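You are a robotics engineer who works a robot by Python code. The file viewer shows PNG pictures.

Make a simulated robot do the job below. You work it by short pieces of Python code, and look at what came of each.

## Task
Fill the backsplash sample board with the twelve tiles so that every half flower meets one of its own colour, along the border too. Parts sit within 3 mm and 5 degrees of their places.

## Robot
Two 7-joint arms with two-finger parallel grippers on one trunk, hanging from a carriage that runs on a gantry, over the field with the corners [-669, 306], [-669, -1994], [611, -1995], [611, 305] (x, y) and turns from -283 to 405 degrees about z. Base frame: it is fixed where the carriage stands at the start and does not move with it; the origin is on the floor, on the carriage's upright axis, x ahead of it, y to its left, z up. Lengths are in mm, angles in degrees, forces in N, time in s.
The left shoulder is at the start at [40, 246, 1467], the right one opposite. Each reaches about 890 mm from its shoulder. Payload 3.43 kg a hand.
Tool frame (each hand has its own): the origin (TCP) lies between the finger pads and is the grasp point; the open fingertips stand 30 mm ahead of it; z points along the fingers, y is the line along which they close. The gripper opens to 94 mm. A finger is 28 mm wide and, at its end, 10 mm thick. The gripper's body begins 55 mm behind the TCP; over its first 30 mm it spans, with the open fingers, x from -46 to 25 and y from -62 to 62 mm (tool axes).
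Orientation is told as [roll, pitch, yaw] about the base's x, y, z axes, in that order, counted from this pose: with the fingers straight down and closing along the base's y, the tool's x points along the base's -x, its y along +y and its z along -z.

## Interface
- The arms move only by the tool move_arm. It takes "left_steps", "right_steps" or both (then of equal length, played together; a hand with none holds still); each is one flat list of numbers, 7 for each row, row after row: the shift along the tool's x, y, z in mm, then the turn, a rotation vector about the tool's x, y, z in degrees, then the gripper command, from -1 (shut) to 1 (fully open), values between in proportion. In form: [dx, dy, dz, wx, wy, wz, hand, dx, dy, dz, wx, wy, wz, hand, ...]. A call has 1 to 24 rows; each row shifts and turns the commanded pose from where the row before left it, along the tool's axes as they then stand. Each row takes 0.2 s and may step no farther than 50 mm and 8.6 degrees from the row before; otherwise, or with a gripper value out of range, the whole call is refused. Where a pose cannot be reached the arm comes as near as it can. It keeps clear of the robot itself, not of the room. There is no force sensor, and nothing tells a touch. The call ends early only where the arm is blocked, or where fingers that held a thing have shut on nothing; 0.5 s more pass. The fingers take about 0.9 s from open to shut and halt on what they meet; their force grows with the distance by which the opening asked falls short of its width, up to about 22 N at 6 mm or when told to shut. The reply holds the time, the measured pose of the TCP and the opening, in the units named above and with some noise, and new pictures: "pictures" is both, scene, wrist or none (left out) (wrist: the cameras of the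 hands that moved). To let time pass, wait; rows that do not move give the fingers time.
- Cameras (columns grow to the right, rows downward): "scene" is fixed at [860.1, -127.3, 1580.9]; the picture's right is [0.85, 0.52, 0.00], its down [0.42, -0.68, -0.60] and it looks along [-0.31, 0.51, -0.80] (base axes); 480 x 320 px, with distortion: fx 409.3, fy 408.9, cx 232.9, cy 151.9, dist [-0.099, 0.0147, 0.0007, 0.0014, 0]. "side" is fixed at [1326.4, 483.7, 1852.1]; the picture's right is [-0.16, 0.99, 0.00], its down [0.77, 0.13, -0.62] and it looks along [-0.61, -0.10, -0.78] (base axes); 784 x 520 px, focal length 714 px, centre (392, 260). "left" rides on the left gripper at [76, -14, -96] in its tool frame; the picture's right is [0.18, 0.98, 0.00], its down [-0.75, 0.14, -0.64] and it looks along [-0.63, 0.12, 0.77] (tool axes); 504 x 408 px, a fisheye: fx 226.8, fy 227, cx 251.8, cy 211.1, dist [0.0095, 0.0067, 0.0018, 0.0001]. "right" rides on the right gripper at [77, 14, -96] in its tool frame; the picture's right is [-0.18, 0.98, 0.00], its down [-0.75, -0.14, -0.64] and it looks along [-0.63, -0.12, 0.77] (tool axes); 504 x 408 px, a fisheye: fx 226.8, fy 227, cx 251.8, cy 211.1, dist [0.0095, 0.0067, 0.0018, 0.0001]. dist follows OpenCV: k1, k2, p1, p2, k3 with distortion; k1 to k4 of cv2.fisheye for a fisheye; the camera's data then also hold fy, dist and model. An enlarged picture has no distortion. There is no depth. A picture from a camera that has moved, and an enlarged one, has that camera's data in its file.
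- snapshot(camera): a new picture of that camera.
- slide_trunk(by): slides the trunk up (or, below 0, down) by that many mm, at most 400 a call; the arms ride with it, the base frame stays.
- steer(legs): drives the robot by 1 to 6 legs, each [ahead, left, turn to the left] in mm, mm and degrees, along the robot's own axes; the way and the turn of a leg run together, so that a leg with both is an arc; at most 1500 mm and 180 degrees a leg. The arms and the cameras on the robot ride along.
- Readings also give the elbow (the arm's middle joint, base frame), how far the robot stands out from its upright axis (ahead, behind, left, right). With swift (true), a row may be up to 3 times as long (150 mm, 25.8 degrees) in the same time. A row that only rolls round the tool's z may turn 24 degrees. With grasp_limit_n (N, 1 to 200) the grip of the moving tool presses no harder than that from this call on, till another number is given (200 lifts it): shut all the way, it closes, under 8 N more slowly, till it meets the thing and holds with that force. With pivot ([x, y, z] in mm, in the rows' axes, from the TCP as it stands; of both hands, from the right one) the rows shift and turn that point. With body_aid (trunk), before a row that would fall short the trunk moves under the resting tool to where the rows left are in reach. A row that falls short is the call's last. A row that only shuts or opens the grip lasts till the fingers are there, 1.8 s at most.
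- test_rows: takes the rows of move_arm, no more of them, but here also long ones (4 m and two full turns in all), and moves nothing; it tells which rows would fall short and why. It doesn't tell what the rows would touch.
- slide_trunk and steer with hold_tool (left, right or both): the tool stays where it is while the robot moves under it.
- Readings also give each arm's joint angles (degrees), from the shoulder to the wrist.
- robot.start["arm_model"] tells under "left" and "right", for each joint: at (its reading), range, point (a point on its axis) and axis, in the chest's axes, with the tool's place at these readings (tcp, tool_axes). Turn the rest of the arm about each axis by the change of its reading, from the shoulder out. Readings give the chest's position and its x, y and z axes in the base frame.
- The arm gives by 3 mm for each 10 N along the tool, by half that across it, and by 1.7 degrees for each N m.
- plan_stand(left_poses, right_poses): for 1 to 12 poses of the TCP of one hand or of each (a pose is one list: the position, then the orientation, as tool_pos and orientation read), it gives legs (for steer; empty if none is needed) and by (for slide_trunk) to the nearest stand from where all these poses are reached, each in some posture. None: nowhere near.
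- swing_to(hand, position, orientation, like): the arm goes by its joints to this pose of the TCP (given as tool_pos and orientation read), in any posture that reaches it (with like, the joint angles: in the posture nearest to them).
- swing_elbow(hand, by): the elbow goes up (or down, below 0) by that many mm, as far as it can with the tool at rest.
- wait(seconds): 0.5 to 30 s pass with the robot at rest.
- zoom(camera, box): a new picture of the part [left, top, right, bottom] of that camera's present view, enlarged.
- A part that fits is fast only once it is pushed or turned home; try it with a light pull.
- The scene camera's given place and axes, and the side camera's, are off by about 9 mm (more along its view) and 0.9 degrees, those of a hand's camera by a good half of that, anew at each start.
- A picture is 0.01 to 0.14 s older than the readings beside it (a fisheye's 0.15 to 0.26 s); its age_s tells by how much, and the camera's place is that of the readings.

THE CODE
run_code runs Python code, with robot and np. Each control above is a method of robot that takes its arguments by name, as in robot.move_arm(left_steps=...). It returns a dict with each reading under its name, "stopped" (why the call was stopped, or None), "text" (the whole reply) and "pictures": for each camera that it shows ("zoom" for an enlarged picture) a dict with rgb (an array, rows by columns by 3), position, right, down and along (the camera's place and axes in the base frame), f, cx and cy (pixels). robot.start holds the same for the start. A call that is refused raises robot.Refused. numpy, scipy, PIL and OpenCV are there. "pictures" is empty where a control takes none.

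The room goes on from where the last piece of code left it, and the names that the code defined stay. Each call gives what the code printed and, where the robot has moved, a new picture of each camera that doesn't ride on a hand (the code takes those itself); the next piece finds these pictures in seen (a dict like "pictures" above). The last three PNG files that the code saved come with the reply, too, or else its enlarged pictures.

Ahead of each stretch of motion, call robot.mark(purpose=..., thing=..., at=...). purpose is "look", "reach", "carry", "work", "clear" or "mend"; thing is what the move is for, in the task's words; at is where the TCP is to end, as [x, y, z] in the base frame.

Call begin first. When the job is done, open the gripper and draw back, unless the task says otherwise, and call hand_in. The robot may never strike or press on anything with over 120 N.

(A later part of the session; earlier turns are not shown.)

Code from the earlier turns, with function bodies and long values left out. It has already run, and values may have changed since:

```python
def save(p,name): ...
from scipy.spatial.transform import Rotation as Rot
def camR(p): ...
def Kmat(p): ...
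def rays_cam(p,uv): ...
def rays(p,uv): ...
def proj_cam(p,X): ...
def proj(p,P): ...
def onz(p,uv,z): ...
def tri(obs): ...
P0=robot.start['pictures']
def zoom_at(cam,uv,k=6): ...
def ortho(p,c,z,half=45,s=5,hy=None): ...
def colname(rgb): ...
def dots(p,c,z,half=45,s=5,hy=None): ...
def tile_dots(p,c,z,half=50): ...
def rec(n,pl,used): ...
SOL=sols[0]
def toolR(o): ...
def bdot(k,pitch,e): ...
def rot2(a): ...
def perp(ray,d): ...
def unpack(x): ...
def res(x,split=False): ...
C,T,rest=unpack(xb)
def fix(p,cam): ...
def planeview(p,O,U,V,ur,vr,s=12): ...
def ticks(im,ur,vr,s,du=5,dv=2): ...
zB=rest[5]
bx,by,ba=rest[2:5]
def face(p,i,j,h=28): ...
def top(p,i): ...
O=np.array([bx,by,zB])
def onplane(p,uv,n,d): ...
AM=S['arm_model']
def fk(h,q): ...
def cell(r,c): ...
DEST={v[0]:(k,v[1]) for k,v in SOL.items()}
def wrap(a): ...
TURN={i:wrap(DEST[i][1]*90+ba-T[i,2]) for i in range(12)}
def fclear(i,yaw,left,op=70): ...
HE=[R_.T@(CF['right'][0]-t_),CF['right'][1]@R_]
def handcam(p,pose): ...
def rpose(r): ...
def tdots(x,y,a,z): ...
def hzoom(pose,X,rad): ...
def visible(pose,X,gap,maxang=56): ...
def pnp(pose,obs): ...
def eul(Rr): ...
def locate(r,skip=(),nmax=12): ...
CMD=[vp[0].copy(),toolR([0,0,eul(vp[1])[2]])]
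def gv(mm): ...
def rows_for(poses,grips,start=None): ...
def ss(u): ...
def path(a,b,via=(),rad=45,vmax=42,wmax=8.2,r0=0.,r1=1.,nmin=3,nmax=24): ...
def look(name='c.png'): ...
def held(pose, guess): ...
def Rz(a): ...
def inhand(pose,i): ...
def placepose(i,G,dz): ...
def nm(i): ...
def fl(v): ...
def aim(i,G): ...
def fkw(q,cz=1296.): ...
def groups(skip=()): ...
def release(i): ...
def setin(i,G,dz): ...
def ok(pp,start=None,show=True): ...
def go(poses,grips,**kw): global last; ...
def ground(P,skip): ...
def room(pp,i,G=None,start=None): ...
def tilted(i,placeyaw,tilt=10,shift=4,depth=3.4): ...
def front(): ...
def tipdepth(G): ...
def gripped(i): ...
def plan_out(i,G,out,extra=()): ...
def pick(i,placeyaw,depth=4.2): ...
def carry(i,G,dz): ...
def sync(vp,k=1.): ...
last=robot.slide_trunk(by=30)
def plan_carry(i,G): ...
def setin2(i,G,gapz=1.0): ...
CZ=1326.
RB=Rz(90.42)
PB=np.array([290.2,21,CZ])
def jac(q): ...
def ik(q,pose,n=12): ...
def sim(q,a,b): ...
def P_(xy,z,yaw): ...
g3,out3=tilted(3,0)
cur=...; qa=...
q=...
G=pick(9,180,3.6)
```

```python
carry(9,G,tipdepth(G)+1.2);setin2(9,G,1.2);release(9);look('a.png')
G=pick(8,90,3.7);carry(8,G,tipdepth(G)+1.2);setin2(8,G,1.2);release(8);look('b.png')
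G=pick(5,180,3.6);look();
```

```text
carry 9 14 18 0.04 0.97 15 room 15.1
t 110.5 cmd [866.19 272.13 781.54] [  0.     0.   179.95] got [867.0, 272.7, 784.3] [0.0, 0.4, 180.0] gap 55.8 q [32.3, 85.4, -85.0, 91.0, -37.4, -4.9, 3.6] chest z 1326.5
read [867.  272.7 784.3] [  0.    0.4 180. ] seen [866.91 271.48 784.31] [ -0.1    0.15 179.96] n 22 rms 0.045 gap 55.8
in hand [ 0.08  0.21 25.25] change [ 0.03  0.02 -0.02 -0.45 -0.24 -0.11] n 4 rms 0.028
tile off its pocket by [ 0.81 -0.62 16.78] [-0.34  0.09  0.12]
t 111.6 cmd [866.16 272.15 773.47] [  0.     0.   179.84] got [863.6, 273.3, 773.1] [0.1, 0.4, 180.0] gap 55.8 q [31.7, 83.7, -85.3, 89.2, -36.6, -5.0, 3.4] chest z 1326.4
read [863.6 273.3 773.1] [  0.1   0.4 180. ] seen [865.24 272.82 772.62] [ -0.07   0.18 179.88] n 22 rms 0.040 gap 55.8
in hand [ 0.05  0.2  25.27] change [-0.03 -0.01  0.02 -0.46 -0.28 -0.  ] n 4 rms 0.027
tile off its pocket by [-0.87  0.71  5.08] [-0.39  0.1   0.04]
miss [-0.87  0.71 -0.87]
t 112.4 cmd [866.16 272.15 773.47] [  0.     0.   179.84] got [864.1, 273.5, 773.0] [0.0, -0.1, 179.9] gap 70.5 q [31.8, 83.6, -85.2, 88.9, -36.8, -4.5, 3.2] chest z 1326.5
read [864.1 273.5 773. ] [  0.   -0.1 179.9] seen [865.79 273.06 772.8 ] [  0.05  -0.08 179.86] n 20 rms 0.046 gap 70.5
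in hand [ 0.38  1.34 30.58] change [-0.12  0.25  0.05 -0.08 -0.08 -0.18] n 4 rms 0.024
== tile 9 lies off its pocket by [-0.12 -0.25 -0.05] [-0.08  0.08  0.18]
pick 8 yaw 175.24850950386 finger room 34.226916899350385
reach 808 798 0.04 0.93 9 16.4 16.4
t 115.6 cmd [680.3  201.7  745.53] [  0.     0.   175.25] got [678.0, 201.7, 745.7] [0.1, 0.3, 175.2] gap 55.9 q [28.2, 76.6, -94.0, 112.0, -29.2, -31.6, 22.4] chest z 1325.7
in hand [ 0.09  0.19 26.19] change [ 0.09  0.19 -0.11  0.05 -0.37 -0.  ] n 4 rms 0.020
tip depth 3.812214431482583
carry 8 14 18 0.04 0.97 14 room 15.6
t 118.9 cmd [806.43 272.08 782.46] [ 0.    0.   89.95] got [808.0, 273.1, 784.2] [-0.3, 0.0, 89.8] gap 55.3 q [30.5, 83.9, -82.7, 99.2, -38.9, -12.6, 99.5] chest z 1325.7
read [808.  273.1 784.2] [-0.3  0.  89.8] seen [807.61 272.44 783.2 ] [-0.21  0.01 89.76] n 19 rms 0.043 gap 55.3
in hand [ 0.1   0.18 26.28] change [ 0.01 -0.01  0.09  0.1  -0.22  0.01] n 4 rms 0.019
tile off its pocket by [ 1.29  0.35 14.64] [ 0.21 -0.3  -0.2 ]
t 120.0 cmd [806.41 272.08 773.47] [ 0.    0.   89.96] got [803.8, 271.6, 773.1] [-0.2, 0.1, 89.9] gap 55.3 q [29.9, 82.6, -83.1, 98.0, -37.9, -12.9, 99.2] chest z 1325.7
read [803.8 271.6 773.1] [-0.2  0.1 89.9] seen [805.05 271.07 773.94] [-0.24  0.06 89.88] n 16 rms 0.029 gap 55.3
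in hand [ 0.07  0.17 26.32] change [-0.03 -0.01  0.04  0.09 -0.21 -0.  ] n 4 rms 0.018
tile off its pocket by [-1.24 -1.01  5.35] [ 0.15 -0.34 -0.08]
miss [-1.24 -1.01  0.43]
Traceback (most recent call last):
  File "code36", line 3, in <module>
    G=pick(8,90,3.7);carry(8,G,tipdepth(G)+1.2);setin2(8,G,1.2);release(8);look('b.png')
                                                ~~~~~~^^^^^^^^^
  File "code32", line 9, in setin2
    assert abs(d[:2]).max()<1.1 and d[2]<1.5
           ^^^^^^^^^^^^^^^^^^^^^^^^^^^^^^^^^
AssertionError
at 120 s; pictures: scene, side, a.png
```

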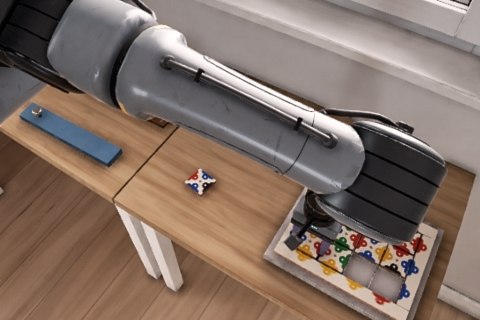

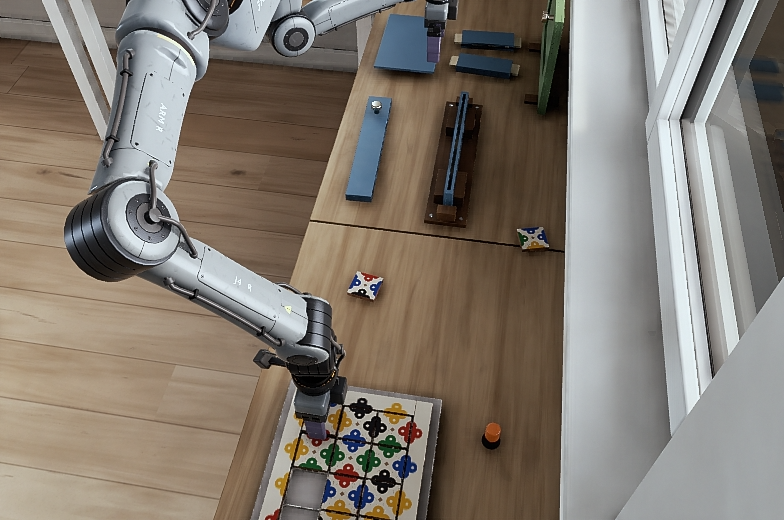

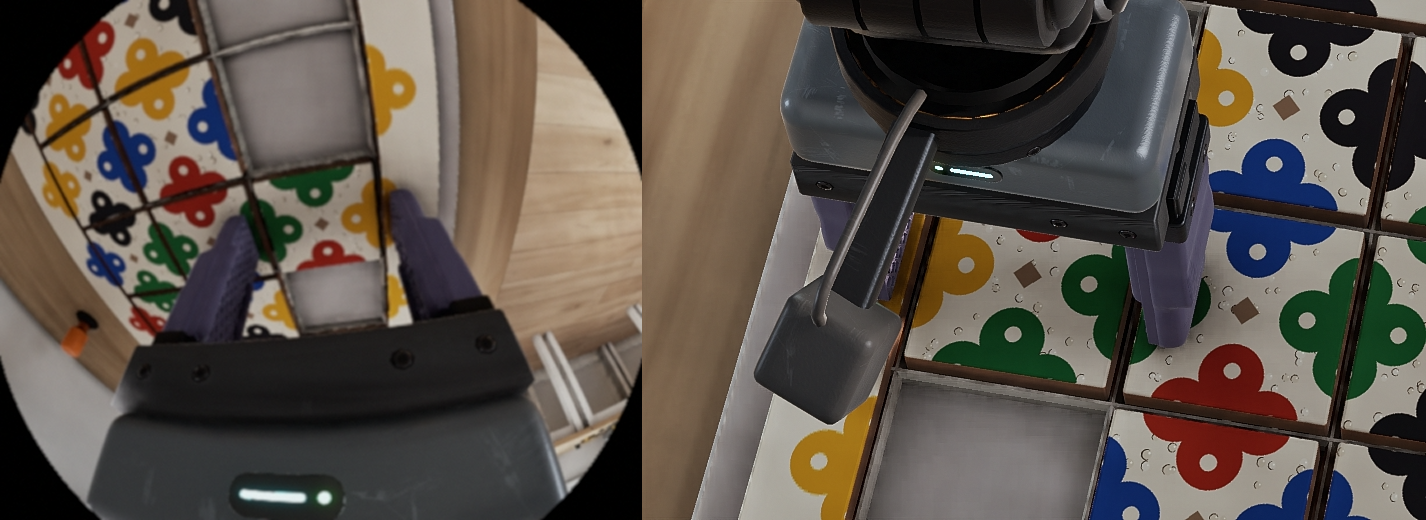

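```python
def trim(i,G,gapz=1.0):
    for n in range(3):
        vp,g=aim(i,G);d=vp[0]+vp[1]@g[0]-np.r_[cell(*DEST[i][0]),zB+tipdepth((g[0],G[1]))+gapz];print('miss',d)
        if abs(d[:2]).max()<1.0 and d[2]<1.5: return
        assert n<2 and abs(d).max()<2.5
        sync(vp,0);p=(CMD[0]-.75*d,CMD[1]);go([p,p,p],-1)
trim(8,G);release(8);look('b.png')
G=pick(5,180,3.7);look();
```

```text
read [803.8 271.6 773.1] [-0.2  0.1 89.9] seen [805.05 271.07 773.94] [-0.24  0.06 89.88] n 16 rms 0.030 gap 55.3
in hand [ 0.07  0.17 26.32] change [-0.02 -0.02  0.13  0.1  -0.21  0.  ] n 4 rms 0.018
tile off its pocket by [-1.24 -1.01  5.35] [ 0.15 -0.35 -0.08]
miss [-1.24 -1.01  0.67]
t 120.7 cmd [805.99 271.83 773.44] [ 0.    0.   89.96] got [804.9, 271.7, 772.7] [-0.2, 0.1, 89.9] gap 55.3 q [29.9, 82.6, -83.0, 97.8, -37.9, -12.8, 99.1] chest z 1325.7
read [804.9 271.7 772.7] [-0.2  0.1 89.9] seen [806.23 271.93 772.75] [-0.24  0.03 89.87] n 16 rms 0.028 gap 55.3
in hand [ 0.07  0.17 26.32] change [-0.02 -0.02  0.13  0.1  -0.22 -0.  ] n 4 rms 0.018
tile off its pocket by [-0.07 -0.14  4.16] [ 0.19 -0.34 -0.08]
miss [-0.07 -0.14 -0.52]
t 121.5 cmd [805.99 271.83 773.44] [ 0.    0.   89.96] got [804.8, 271.8, 772.6] [-0.2, 0.1, 89.9] gap 70.3 q [29.9, 82.6, -83.0, 97.8, -37.9, -12.8, 99.1] chest z 1325.7
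read [804.8 271.8 772.6] [-0.2  0.1 89.9] seen [806.22 272.09 772.77] [-0.24  0.01 89.87] n 15 rms 0.038 gap 70.3
in hand [ 0.05  0.15 30.67] change [-0.05  0.04  0.18  0.09 -0.01  0.13] n 4 rms 0.019
== tile 8 lies off its pocket by [-0.04  0.05 -0.18] [ 0.01 -0.09 -0.13]
pick 5 yaw 80.46808511670307 finger room 99
reach 808 798 0.04 0.93 12 22.3 22.3
t 125.6 cmd [500.15 286.25 745.53] [ 0.    0.   80.47] got [499.6, 287.3, 746.2] [-0.1, -0.1, 80.4] gap 55.6 q [35.2, 48.0, -86.4, 107.0, -57.8, -43.7, 144.6] chest z 1326.3
in hand [-0.55  0.19 26.37] change [-0.55  0.19  0.07 -0.13  0.18 -0.06] n 4 rms 0.020
tip depth 3.6348317596196207
at 126 s; pictures: scene, side, b.png, c.png
```

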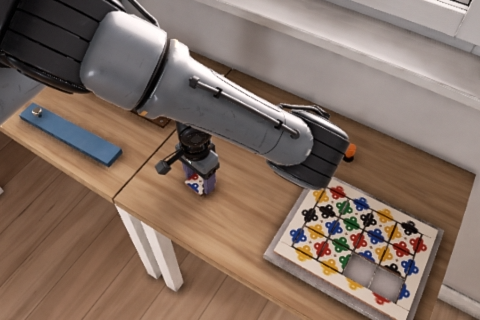

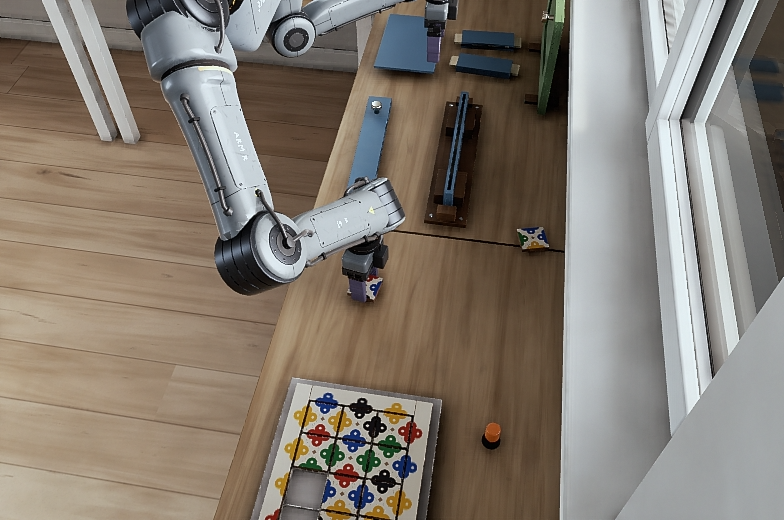

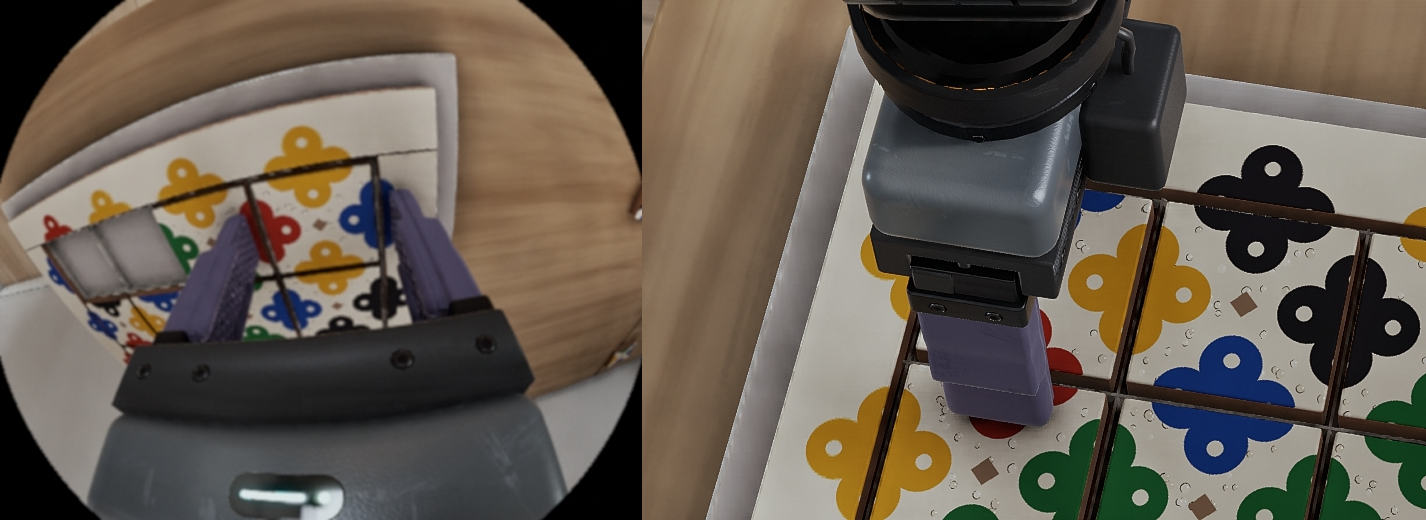

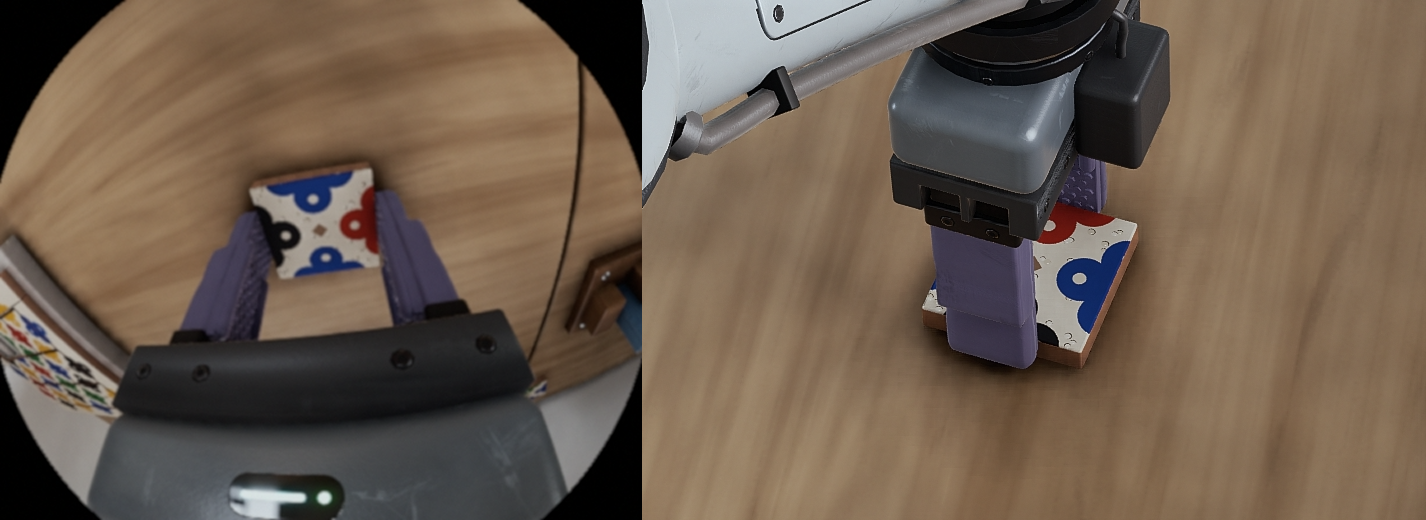

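```python
def setin2(i,G,gapz=1.0):
    vp,g=aim(i,G);old=CMD[0].copy();sync(vp,.5);CMD[0]=.7*CMD[0]+.3*old
    w=Rot.from_matrix(G[1].T@g[1]).as_rotvec();assert np.degrees(abs(w)).max()<1.5 and abs(g[0]-G[0]).max()<1
    G=(g[0],G[1]@Rot.from_rotvec(w*[0,0,1]).as_matrix());dz=tipdepth(G)+gapz;tgt=placepose(i,G,dz);assert np.linalg.norm((tgt[0]-CMD[0])[:2])<4.5
    a=(CMD[0].copy(),CMD[1].copy())
    pp=[(np.r_[a[0][:2]+(tgt[0]-a[0])[:2]*u,a[0][2]+(tgt[0]-a[0])[2]*v],tgt[1]) for u,v in ((.9,.2),(1,.65),(1,.95),(1,1),(1,1))]
    go(pp,-1);trim(i,G,gapz)
carry(5,G,tipdepth(G)+1.2);setin2(5,G,1.2);release(5);look('a.png')
pre3=(g3[0]+out3*35+[0,0,15],g3[1])
pp=path(CMD,pre3,[np.r_[CMD[0][:2],808],pre3[0]+out3*55+[50,0,25]],rad=60,r0=.04,r1=.97,vmax=45,nmax=22)
print(len(pp),room(pp,None),ok(pp+[g3]))
q=np.array(last['right_joint angles'])
for p in pp+[g3]:
    q,pts=ik(q,p);print(p[0].round(),q.round(),pts[3].round(),pts[4].round(),pts[5].round())
G3=inhand(g3,3);tg=placepose(3,G3,14)
pc=path(g3,tg,[g3[0]+out3*70+[15,0,38],np.r_[tg[0][:2],tg[0][2]+22]],rad=45,r0=.1,r1=.97,wmax=8.4,vmax=46,nmax=22)
for p in pc: q,pts=ik(q,p)
print('place',q.round());print(ok(pp[1::2]+[g3]+pc[1::2]+[placepose(3,G3,7)]))
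```

```text
carry 5 14 18 0.04 0.97 17 room 13.5
t 129.5 cmd [986.79 272.03 782.64] [  0.     0.   179.95] got [987.7, 273.3, 781.5] [0.1, 0.0, -180.0] gap 55.6 q [34.6, 81.0, -87.1, 65.1, -38.5, 12.3, -9.8] chest z 1325.4
read [987.7 273.3 781.5] [  0.1   0.  180. ] seen [987.65 272.66 781.02] [ -0.11  -0.04 179.99] n 14 rms 0.042 gap 55.6
in hand [-0.43  0.26 26.21] change [ 0.13  0.07 -0.15 -0.28  0.2  -0.05] n 4 rms 0.020
tile off its pocket by [ 0.97  0.61 12.53] [-0.17 -0.17  0.09]
t 130.7 cmd [986.66 272.1  773.47] [  0.    0.  179.9] got [985.6, 271.7, 773.8] [0.0, 0.0, 180.0] gap 55.6 q [38.7, 80.0, -93.7, 64.3, -36.2, 13.2, -8.2] chest z 1326.4
read [985.6 271.7 773.8] [  0.   0. 180.] seen [986.   272.02 774.09] [ -0.02  -0.09 179.93] n 14 rms 0.046 gap 55.6
in hand [-0.45  0.22 26.32] change [-0.03 -0.03  0.11 -0.27  0.22  0.  ] n 4 rms 0.021
tile off its pocket by [-0.73 -0.04  5.5 ] [-0.25 -0.13  0.03]
miss [-0.73 -0.04  0.62]
t 131.5 cmd [986.66 272.1  773.47] [  0.    0.  179.9] got [985.6, 271.9, 773.7] [0.0, 0.0, 180.0] gap 70.5 q [38.7, 80.0, -93.6, 64.4, -36.2, 13.2, -8.2] chest z 1326.4
read [985.6 271.9 773.7] [  0.   0. 180.] seen [986.13 271.31 773.75] [ -0.05  -0.06 179.94] n 12 rms 0.037 gap 70.5
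in hand [-0.36 -0.62 31.44] change [-0.5  -0.12 -0.04 -0.08  0.06 -0.05] n 4 rms 0.020
== tile 5 lies off its pocket by [-0.5   0.12  0.04] [-0.08 -0.06  0.05]
20 15.848899259328391 True
[986. 271. 780.] [ 39.  81. -93.  66. -37.  13.  -8.] [ 866.  117. 1260.] [ 969.  274. 1046.] [986. 271. 970.]
[978. 275. 796.] [ 41.  84. -92.  70. -39.  11.  -8.] [ 869.  109. 1273.] [ 964.  276. 1063.] [978. 275. 986.]
[950. 286. 805.] [ 42.  85. -91.  77. -41.   7.  -3.] [ 871.  105. 1281.] [ 942.  286. 1073.] [951. 285. 995.]
[911. 302. 805.] [ 43.  85. -90.  82. -42.   2.   5.] [ 870.  108. 1280.] [ 911.  300. 1073.] [913. 300. 995.]
[869. 319. 803.] [ 43.  83. -89.  87. -43.  -2.  14.] [ 868.  115. 1274.] [ 877.  315. 1071.] [873. 316. 993.]
[828. 337. 802.] [ 44.  81. -88.  91. -45.  -6.  23.] [ 865.  125. 1266.] [ 843.  330. 1069.] [833. 331. 992.]
[786. 354. 800.] [ 45.  78. -87.  94. -46. -10.  32.] [ 860.  138. 1254.] [ 809.  346. 1067.] [793. 346. 990.]
[745. 371. 799.] [ 45.  74. -86.  96. -48. -14.  42.] [ 853.  154. 1241.] [ 773.  362. 1064.] [753. 361. 988.]
[703. 388. 797.] [ 46.  70. -85.  97. -50. -17.  51.] [ 842.  172. 1226.] [ 737.  379. 1060.] [712. 376. 987.]
[662. 405. 795.] [ 46.  65. -84.  98. -52. -20.  61.] [ 828.  192. 1209.] [ 700.  396. 1057.] [672. 390. 985.]
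[620. 422. 794.] [ 47.  59. -83.  97. -54. -24.  70.] [ 810.  213. 1192.] [ 662.  413. 1054.] [631. 405. 983.]
[579. 439. 792.] [ 47.  53. -82.  95. -57. -27.  78.] [ 788.  235. 1176.] [ 624.  430. 1051.] [590. 419. 981.]
[538. 456. 791.] [ 48.  47. -81.  92. -59. -29.  86.] [ 762.  256. 1160.] [ 584.  447. 1047.] [548. 434. 979.]
[496. 473. 789.] [ 48.  41. -80.  89. -60. -32.  93.] [ 732.  275. 1146.] [ 544.  464. 1044.] [507. 449. 977.]
[455. 490. 787.] [ 49.  34. -79.  84. -62. -34.  99.] [ 697.  294. 1135.] [ 504.  480. 1041.] [465. 463. 975.]
[414. 509. 784.] [ 50.  27. -79.  77. -62. -35. 103.] [ 658.  310. 1126.] [ 464.  497. 1036.] [424. 481. 971.]
[378. 532. 776.] [ 51.  19. -78.  68. -60. -36. 105.] [ 616.  323. 1122.] [ 429.  516. 1028.] [388. 501. 963.]
[354. 550. 768.] [ 51.  13. -78.  59. -58. -35. 104.] [ 581.  331. 1121.] [ 405.  530. 1020.] [363. 518. 955.]
[340. 562. 762.] [ 52.   9. -79.  52. -56. -33. 102.] [ 557.  335. 1123.] [ 390.  538. 1015.] [349. 530. 949.]
[335. 565. 760.] [ 53.   8. -79.  50. -56. -33. 101.] [ 549.  336. 1124.] [ 385.  541. 1014.] [344. 534. 947.]
[326. 599. 745.] [ 55.  -3. -79.  26. -51. -25.  90.] [ 483.  341. 1138.] [ 370.  565. 1002.] [334. 567. 932.]
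place [ 13.  84. -64.  87. -39. -13. 180.]
True
at 132 s; pictures: scene, side, a.png
```

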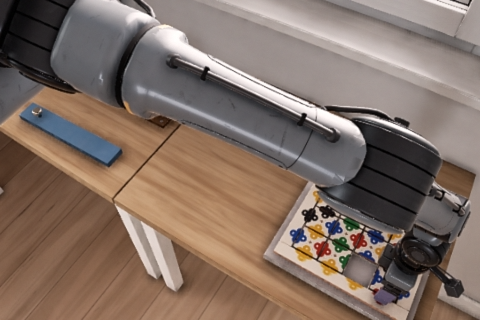

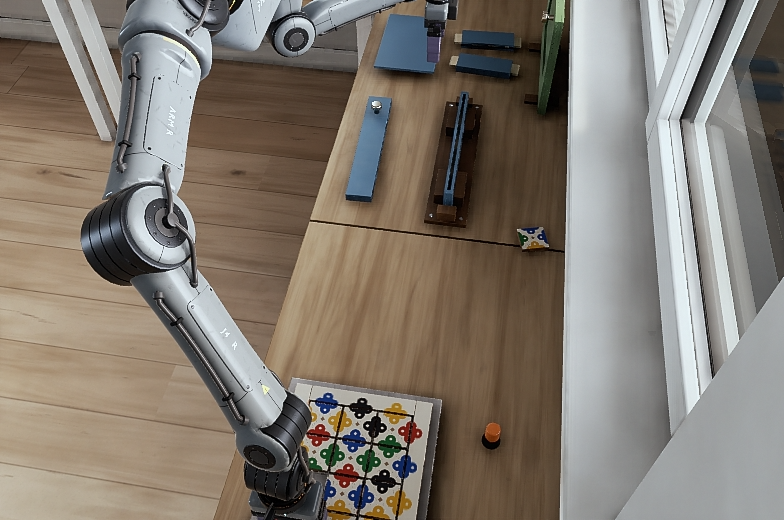

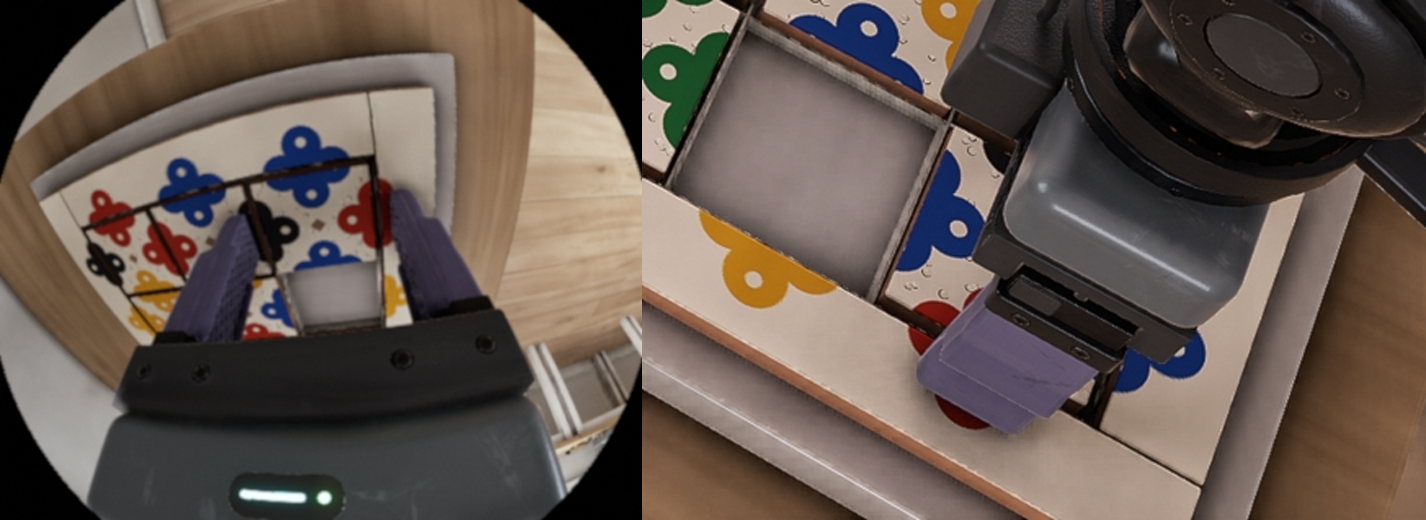

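```python
robot.mark(purpose='reach',thing=nm(3),at=fl(g3[0]))
go(pp+[pp[-1]]*2,gv(70));vp=locate(last)
print('front y',front());look();zz=fix(robot.zoom(camera='side',box=[400,90,640,250])['pictures']['zoom'],'side');save(zz,'a.png')
q0,p0=ik(last['right_joint angles'],pre3);q1,p1=ik(q0,g3);print(p0[4:6],p1[4:6],q1)
```

```text
t 136.1 cmd [335.06 565.5  760.37] [ -0.   -10.   105.63] got [333.8, 567.4, 759.5] [0.2, -9.8, 105.6] gap 70.5 q [51.5, 7.3, -76.3, 48.7, -55.9, -34.2, 98.5] chest z 1326.1
read [333.8 567.4 759.5] [  0.2  -9.8 105.6] seen [335.5  566.66 758.93] [  0.16  -9.79 105.53] n 4 rms 0.021 gap 70.5
front y 604.0285
[[ 387.33  541.2  1012.07]
 [ 343.92  533.73  947.5 ]] [[ 372.13  564.29 1000.94]
 [ 334.5   567.43  932.5 ]] [ 54.33  -3.24 -77.03  26.47 -50.3  -26.98  88.3 ]
at 136 s; pictures: scene, side, c.png, a.png
```

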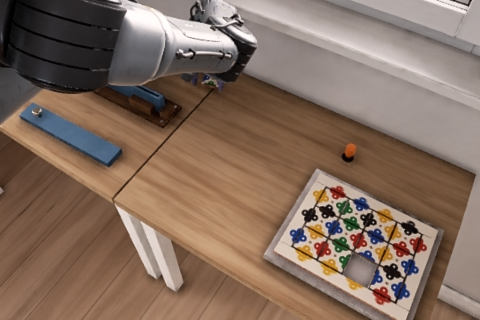

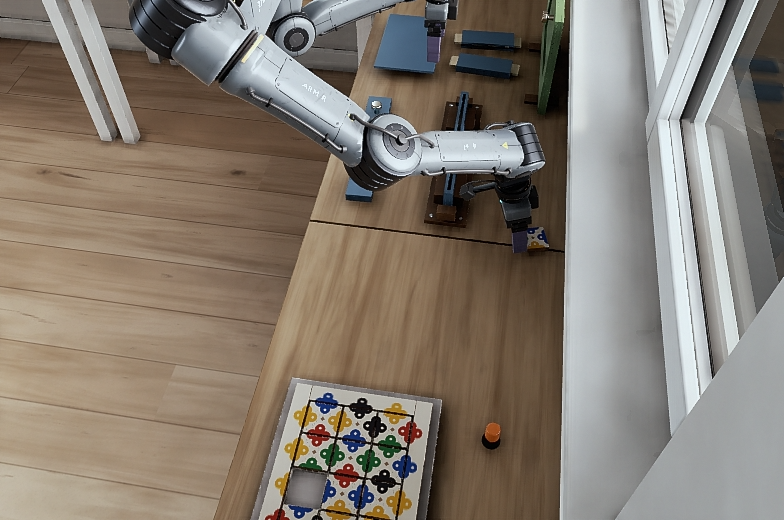

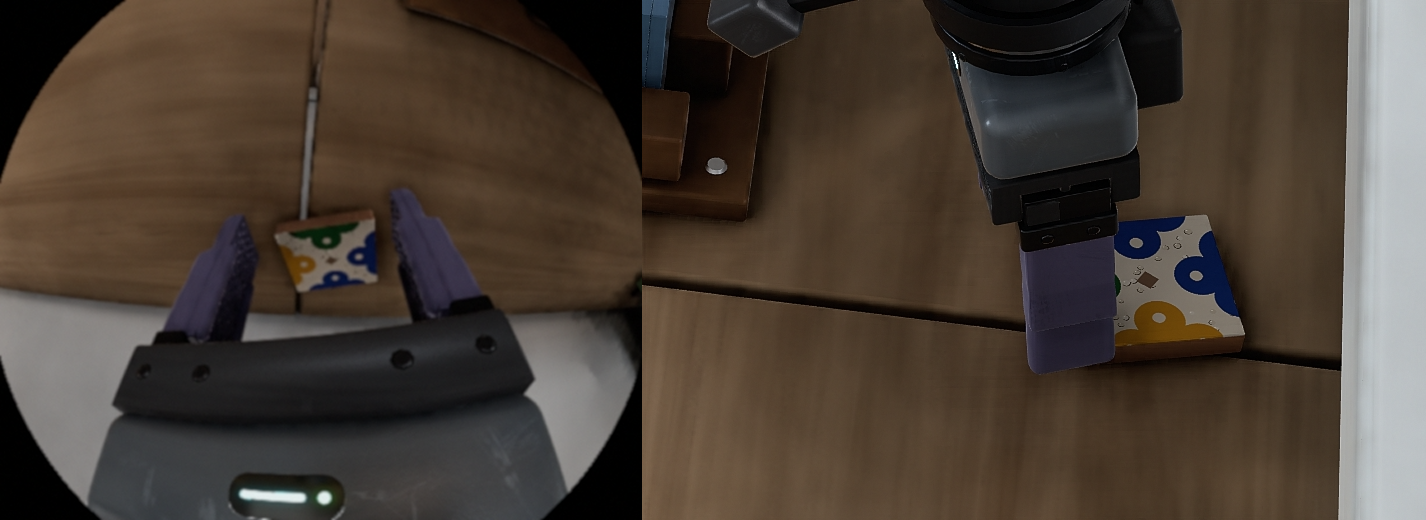

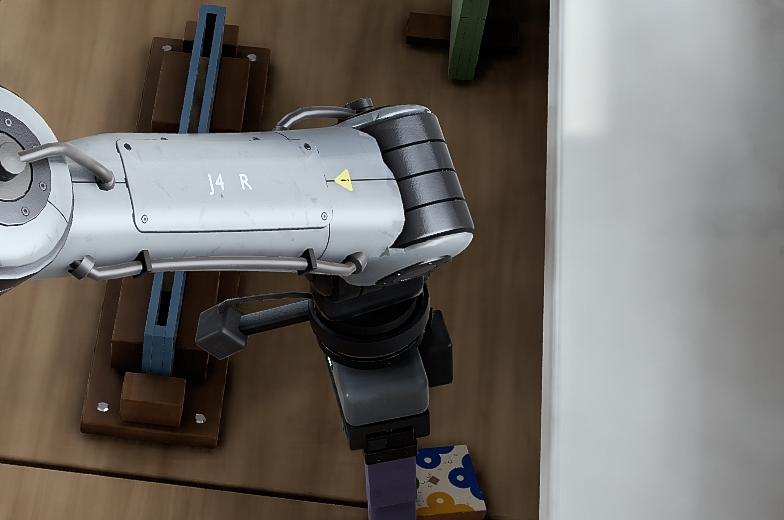

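```python
old=CMD[0].copy();sync(vp,.5);CMD[0]=.7*CMD[0]+.3*old
pp=path(CMD,g3,vmax=20,nmax=5)
go(pp+[pp[-1]],[gv(70)]*len(pp)+[-1]);G=gripped(3)
pp=plan_out(3,G,out3,[CMD[0]+out3*70+[20,0,36]]);look();save(robot.zoom(camera='side',box=[400,90,640,250])['pictures']['zoom'],'a.png')
q=np.array(last['right_joint angles'])
for p in pp[:-2]:
    q,pts=ik(q,p);print(p[0].round(),q.round(),pts[4].round(),'cam',(p[0]+p[1]@HE[0]).round())
```

```text
t 139.0 cmd [325.63 599.2  745.37] [  0.   -10.   105.63] got [324.8, 599.6, 745.5] [0.2, -9.8, 105.6] gap 55.4 q [54.1, -3.0, -76.3, 26.7, -50.5, -27.4, 87.9] chest z 1326.1
in hand [-4.63  0.17 27.22] change [-0.1   0.17 -0.13  0.16 -0.28 -0.  ] n 4 rms 0.023
tip depth 5.976545757609042
22 0.1 0.97 20 13.578120117273897 True wrist y 562.5527217370819
[328. 594. 748.] [ 54.  -1. -77.  32. -51. -29.  90.] [ 377.  561. 1002.] cam [338. 505. 827.]
[337. 580. 756.] [ 52.   5. -77.  43. -54. -32.  96.] [ 388.  552. 1009.] cam [347. 490. 835.]
[352. 556. 768.] [ 51.  12. -76.  57. -58. -36. 102.] [ 404.  534. 1019.] cam [361. 466. 848.]
[381. 527. 780.] [ 48.  20. -74.  70. -62. -40. 110.] [ 432.  511. 1029.] cam [384. 437. 859.]
[420. 506. 784.] [ 45.  26. -71.  78. -64. -42. 118.] [ 468.  491. 1032.] cam [413. 416. 863.]
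[460. 487. 785.] [ 42.  33. -69.  84. -65. -44. 125.] [ 504.  473. 1033.] cam [442. 399. 865.]
[499. 469. 787.] [ 39.  38. -67.  89. -65. -44. 131.] [ 538.  455. 1035.] cam [469. 384. 866.]
[537. 451. 788.] [ 36.  44. -65.  93. -65. -44. 138.] [ 571.  437. 1038.] cam [496. 370. 868.]
[574. 433. 790.] [ 33.  49. -63.  97. -65. -44. 144.] [ 603.  420. 1040.] cam [523. 359. 869.]
[611. 416. 792.] [ 30.  54. -61.  99. -63. -43. 149.] [ 635.  403. 1043.] cam [551. 349. 871.]
[648. 398. 793.] [ 27.  59. -60. 101. -62. -41. 155.] [ 666.  386. 1046.] cam [579. 341. 873.]
[685. 381. 795.] [ 24.  64. -58. 102. -59. -39. 160.] [ 697.  369. 1050.] cam [609. 333. 874.]
[723. 363. 796.] [ 21.  69. -57. 102. -57. -36. 164.] [ 729.  353. 1053.] cam [640. 327. 876.]
[761. 345. 798.] [ 18.  74. -56. 101. -54. -32. 169.] [ 760.  336. 1057.] cam [674. 320. 877.]
[799. 327. 799.] [ 15.  78. -56. 100. -50. -28. 173.] [ 792.  320. 1061.] cam [710. 313. 879.]
[839. 308. 801.] [ 13.  82. -56.  98. -47. -23. 177.] [ 825.  304. 1064.] cam [749. 306. 881.]
[877. 291. 803.] [ 11.  85. -57.  95. -44. -19. 180.] [ 856.  289. 1067.] cam [787. 298. 882.]
[905. 278. 800.] [  9.  86. -58.  91. -42. -15. 182.] [ 878.  278. 1065.] cam [816. 292. 879.]
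[917. 272. 788.] [  8.  85. -58.  88. -40. -14. 180.] [ 889.  272. 1054.] cam [828. 287. 868.]
[917. 272. 782.] [  8.  84. -58.  87. -40. -14. 179.] [ 889.  272. 1047.] cam [828. 287. 862.]
at 139 s; pictures: scene, side, c.png, a.png
```

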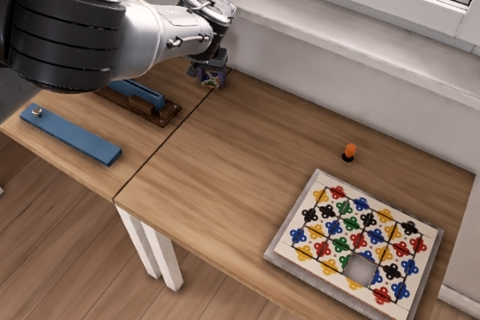

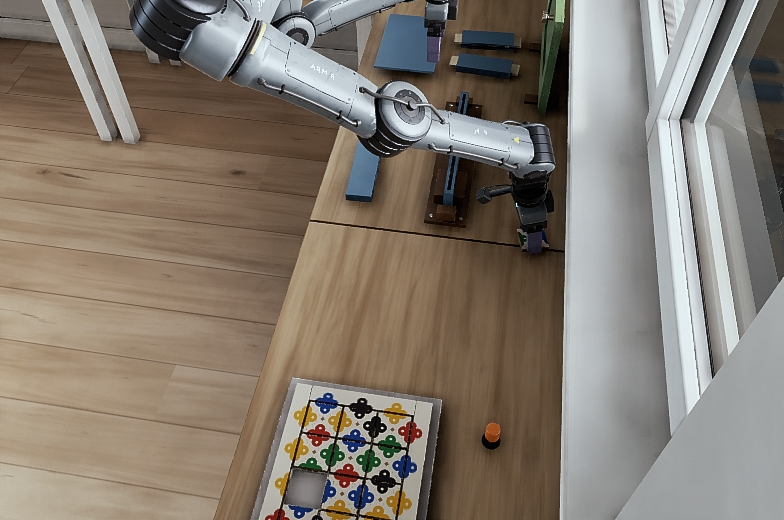

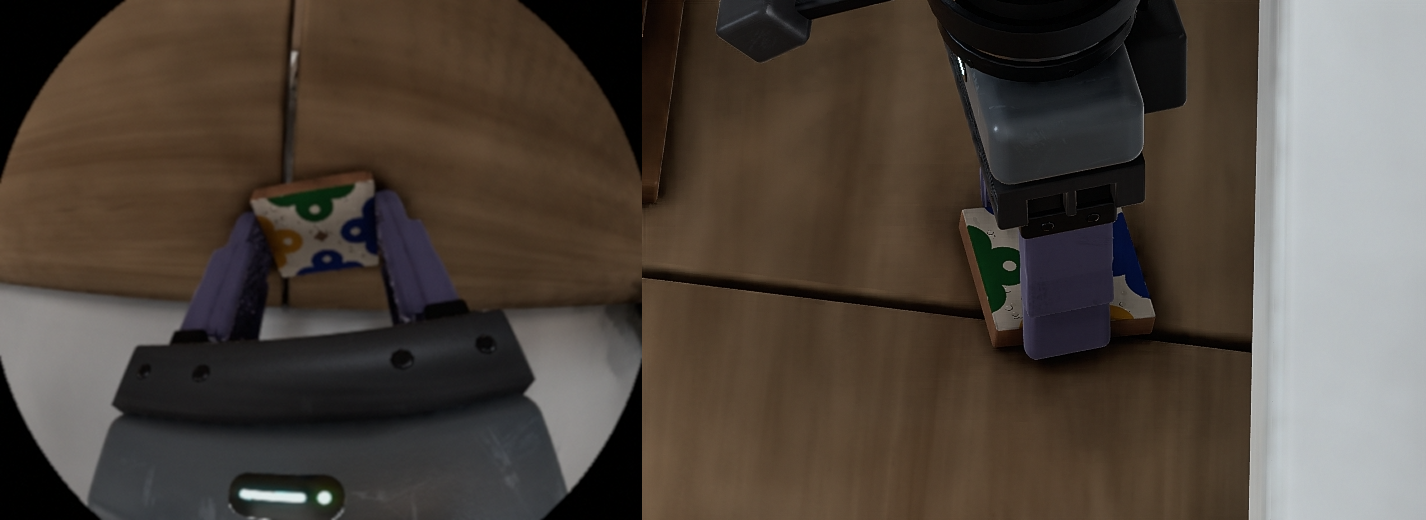

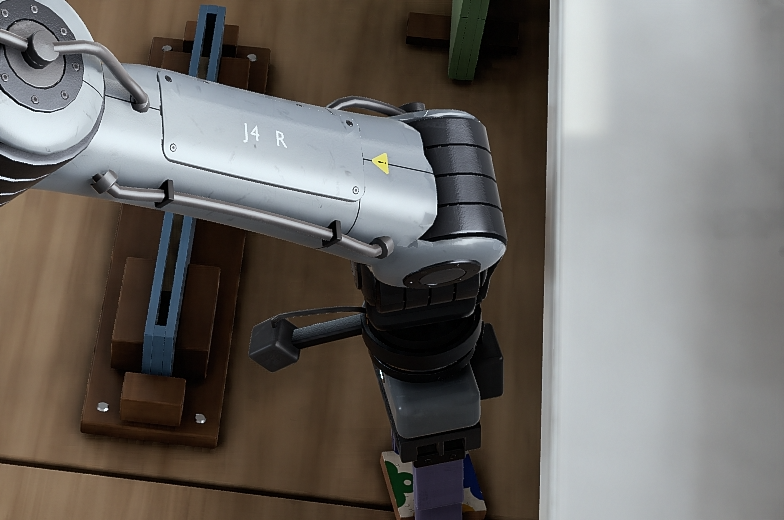

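```python
robot.mark(purpose='carry',thing=nm(3),at=fl(placepose(3,G,7)[0]))
go(pp,-1);vp,g=aim(3,G);look();
```

```text
t 143.8 cmd [916.95 271.72 782.27] [ -0.   -10.    -0.05] got [914.8, 271.0, 783.7] [0.1, -10.1, 0.0] gap 55.4 q [-30.1, 70.7, -2.5, 85.4, -52.3, -23.8, 165.8] chest z 1324.7
read [914.8 271.  783.7] [  0.1 -10.1   0. ] seen [915.5  271.07 782.91] [ -0.01 -10.13  -0.07] n 28 rms 0.043 gap 55.4
in hand [-4.64  0.17 27.41] change [-0.01 -0.01  0.19  0.05 -0.29  0.02] n 4 rms 0.011
tile off its pocket by [-1.35 -0.67 14.48] [-0.06 -0.42 -0.05]
at 144 s; pictures: scene, side, c.png
```

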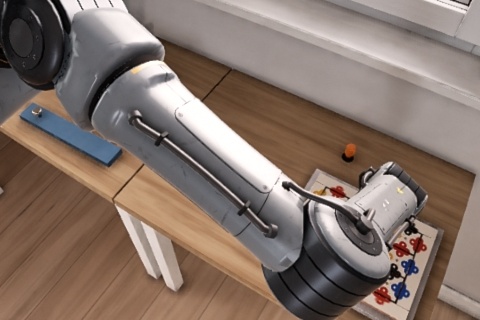

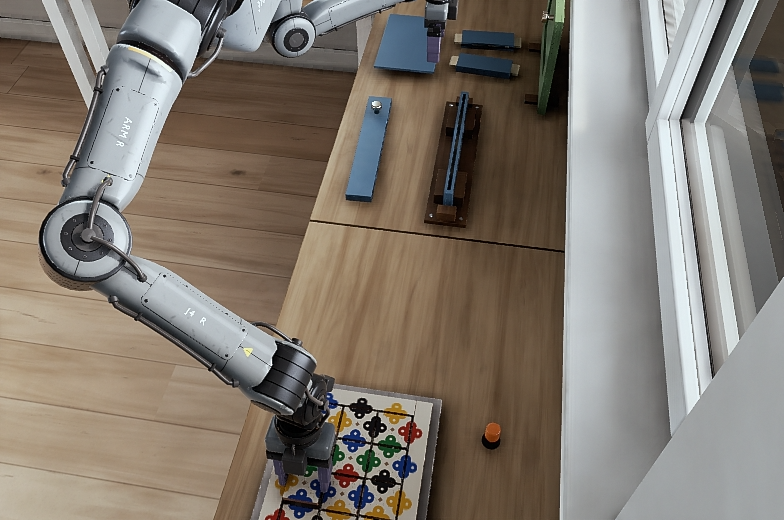

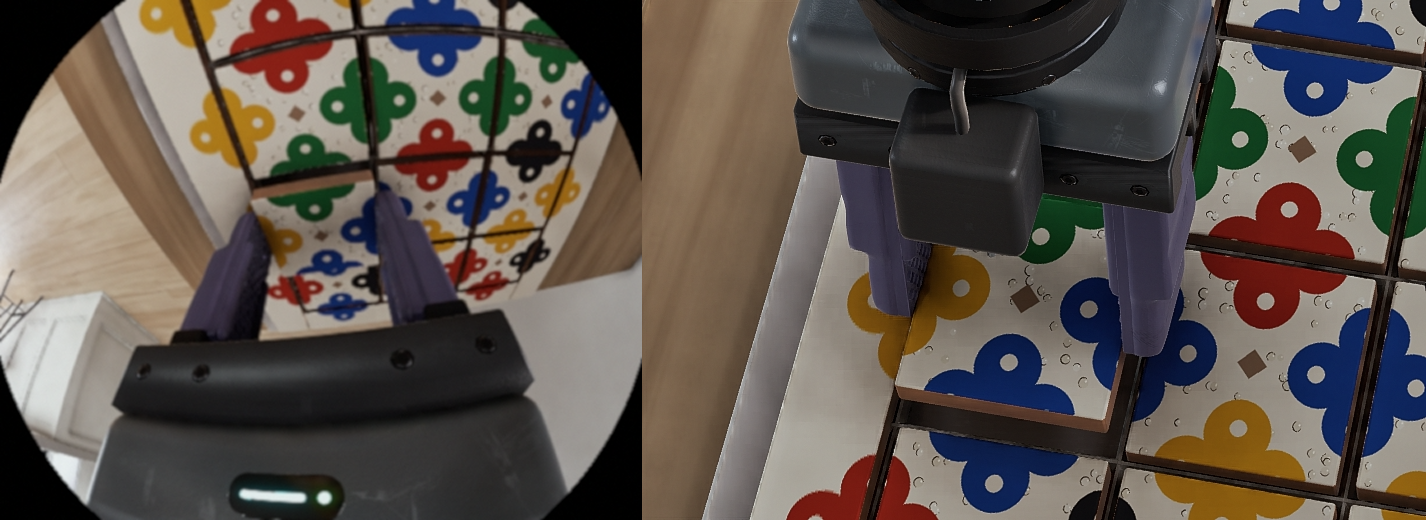

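```python
setin2(3,G,1.0);release(3)
end=(np.array([800.,270,950]),toolR([0,-10,25]))
pp=path(CMD,end,[np.r_[CMD[0][:2],830]],rad=45,r0=.08)
q=np.array(last['right_joint angles'])
for p in pp: q,pts=ik(q,p)
print(q.round(),pts[3].round())
robot.mark(purpose='clear',thing='backsplash sample board',at=fl(end[0]))
go(pp,[gv(70)]*2+[1]*(len(pp)-2));look();
```

```text
read [914.8 271.  783.7] [  0.1 -10.1   0. ] seen [915.5  271.07 782.91] [ -0.01 -10.13  -0.07] n 28 rms 0.042 gap 55.4
in hand [-4.65  0.17 27.42] change [-0.01 -0.01  0.2   0.04 -0.3   0.01] n 4 rms 0.011
tile off its pocket by [-1.34 -0.67 14.47] [-0.05 -0.43 -0.05]
t 145.0 cmd [916.9  271.73 775.25] [  0.   -10.    -0.02] got [916.5, 271.9, 777.0] [0.1, -10.1, 0.0] gap 55.4 q [-29.1, 65.0, 2.5, 83.1, -55.1, -27.7, 159.9] chest z 1325.1
read [916.5 271.9 777. ] [  0.1 -10.1   0. ] seen [916.48 271.06 776.06] [ -0.02 -10.12  -0.01] n 28 rms 0.036 gap 55.4
in hand [-4.63  0.15 27.42] change [ 0.01 -0.01  0.    0.1  -0.26 -0.01] n 4 rms 0.010
tile off its pocket by [-0.38 -0.69  7.61] [-0.11 -0.38  0.  ]
miss [-0.38 -0.69  0.83]
t 145.8 cmd [916.9  271.73 775.25] [  0.   -10.    -0.02] got [916.6, 272.1, 777.0] [0.2, -10.1, 0.0] gap 70.6 q [-29.1, 65.0, 2.4, 83.1, -55.1, -27.7, 159.9] chest z 1325.1
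read [916.6 272.1 777. ] [  0.2 -10.1   0. ] seen [917.48 270.68 776.06] [  0.04 -10.16  -0.01] n 27 rms 0.038 gap 70.6
in hand [-3.17  1.11 34.85] change [-0.51 -0.07  0.06 -0.04 -0.17 -0.06] n 4 rms 0.014
== tile 3 lies off its pocket by [ 0.51 -0.07  0.03] [ 0.03 -0.17  0.07]
[-60.  69.  45. 125. -81. -28. 172.] [ 860.  -12. 1255.]
t 148.1 cmd [800. 270. 950.] [  0. -10.  25.] got [798.7, 272.7, 949.8] [0.0, -10.0, 24.9] gap 94.0 q [-55.3, 67.5, 42.5, 124.8, -83.5, -28.7, 171.7] chest z 1324.9
at 148 s; pictures: scene, side, c.png
```

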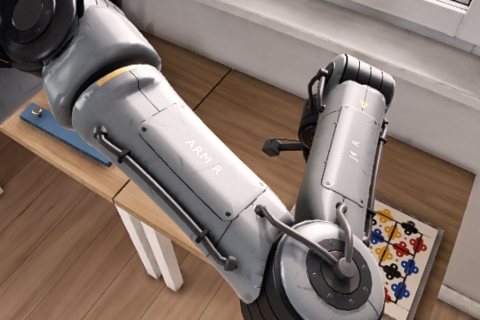

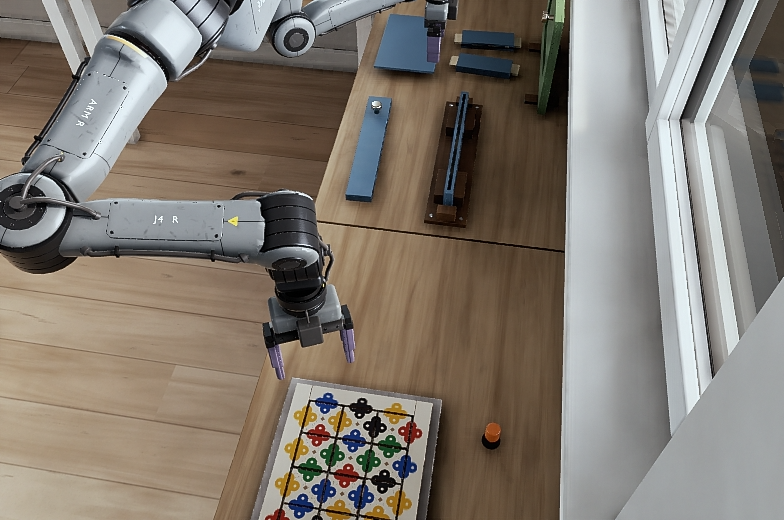

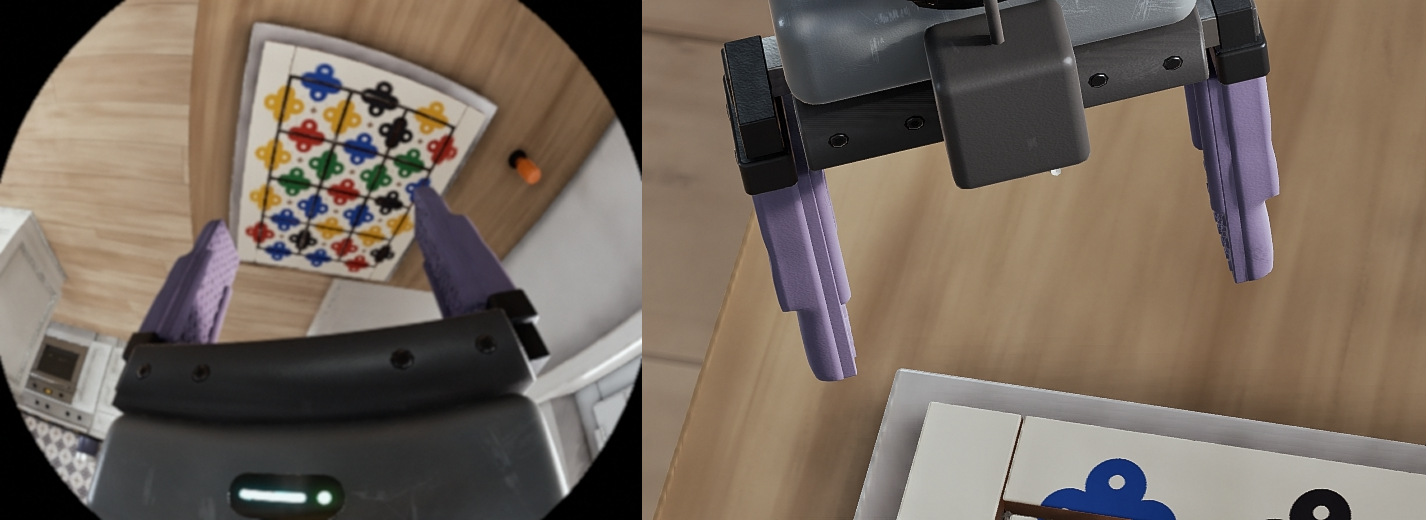

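```python
for (r,c),(i,k,e) in sorted(SOL.items()):
    X=np.r_[cell(r,c),zB];cam='side' if c<3 else 'scene'
    p=fix(zoom_at(cam,proj(fix(P0[cam],cam),X)[0]),cam);D,_=tile_dots(p,X,zB,28)
    m=np.mean([d['X'] for d in D],axis=0);an=[(np.degrees(np.arctan2(*(d['X']-m)[1::-1]))+45)%360-45 for d in D];o=np.argsort(an)
    print((r,c),cam,''.join(D[j]['col'] for j in o),e,(m-X)[:2],round(np.mean([an[j]-90*n for n,j in enumerate(o)])-ba,2))
vp=locate(last,nmax=26);p=hzoom(vp,O,170);save(ortho(p,O,zB,175,3,145)[0],'a.png')
save(np.hstack([P0['side']['rgb'],robot.snapshot(camera='side')['pictures']['side']['rgb']]),'b.png')
```

```text
(0, 0) side RYBY RYBY [-0.11 -0.01] -0.12
(0, 1) side GGRY GGRY [-0.12 -0.22] 0.17
(0, 2) side BBGY BBGY [ 0.51 -0.09] 0.05
(0, 3) scene BK BKBR [8.1  8.71] 0.21
(1, 0) side BKKY BKKY [-0.24  0.01] -0.15
(1, 1) side RGBG RGBG [0.27 0.55] -0.03
(1, 2) side YBRB YBRB [ 0.62 -0.54] 0.0
(1, 3) scene BRYK BRYK [0.48 0.31] -0.34
(2, 0) side GRYK GRYK [-0.14 -0.22] 0.17
(2, 1) side KBGG KBGG [0.49 0.25] -0.2
(2, 2) side YYKB YYKB [-0.11  0.5 ] -0.0
(2, 3) scene RKYR RKYR [-0.09  0.25] 0.21
read [798.7 272.7 949.8] [ -0.  -10.   24.9] seen [800.27 271.68 949.57] [ -0.05 -10.18  25.06] n 59 rms 0.052 gap 94.0
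at 148 s; pictures: a.png, b.png
```

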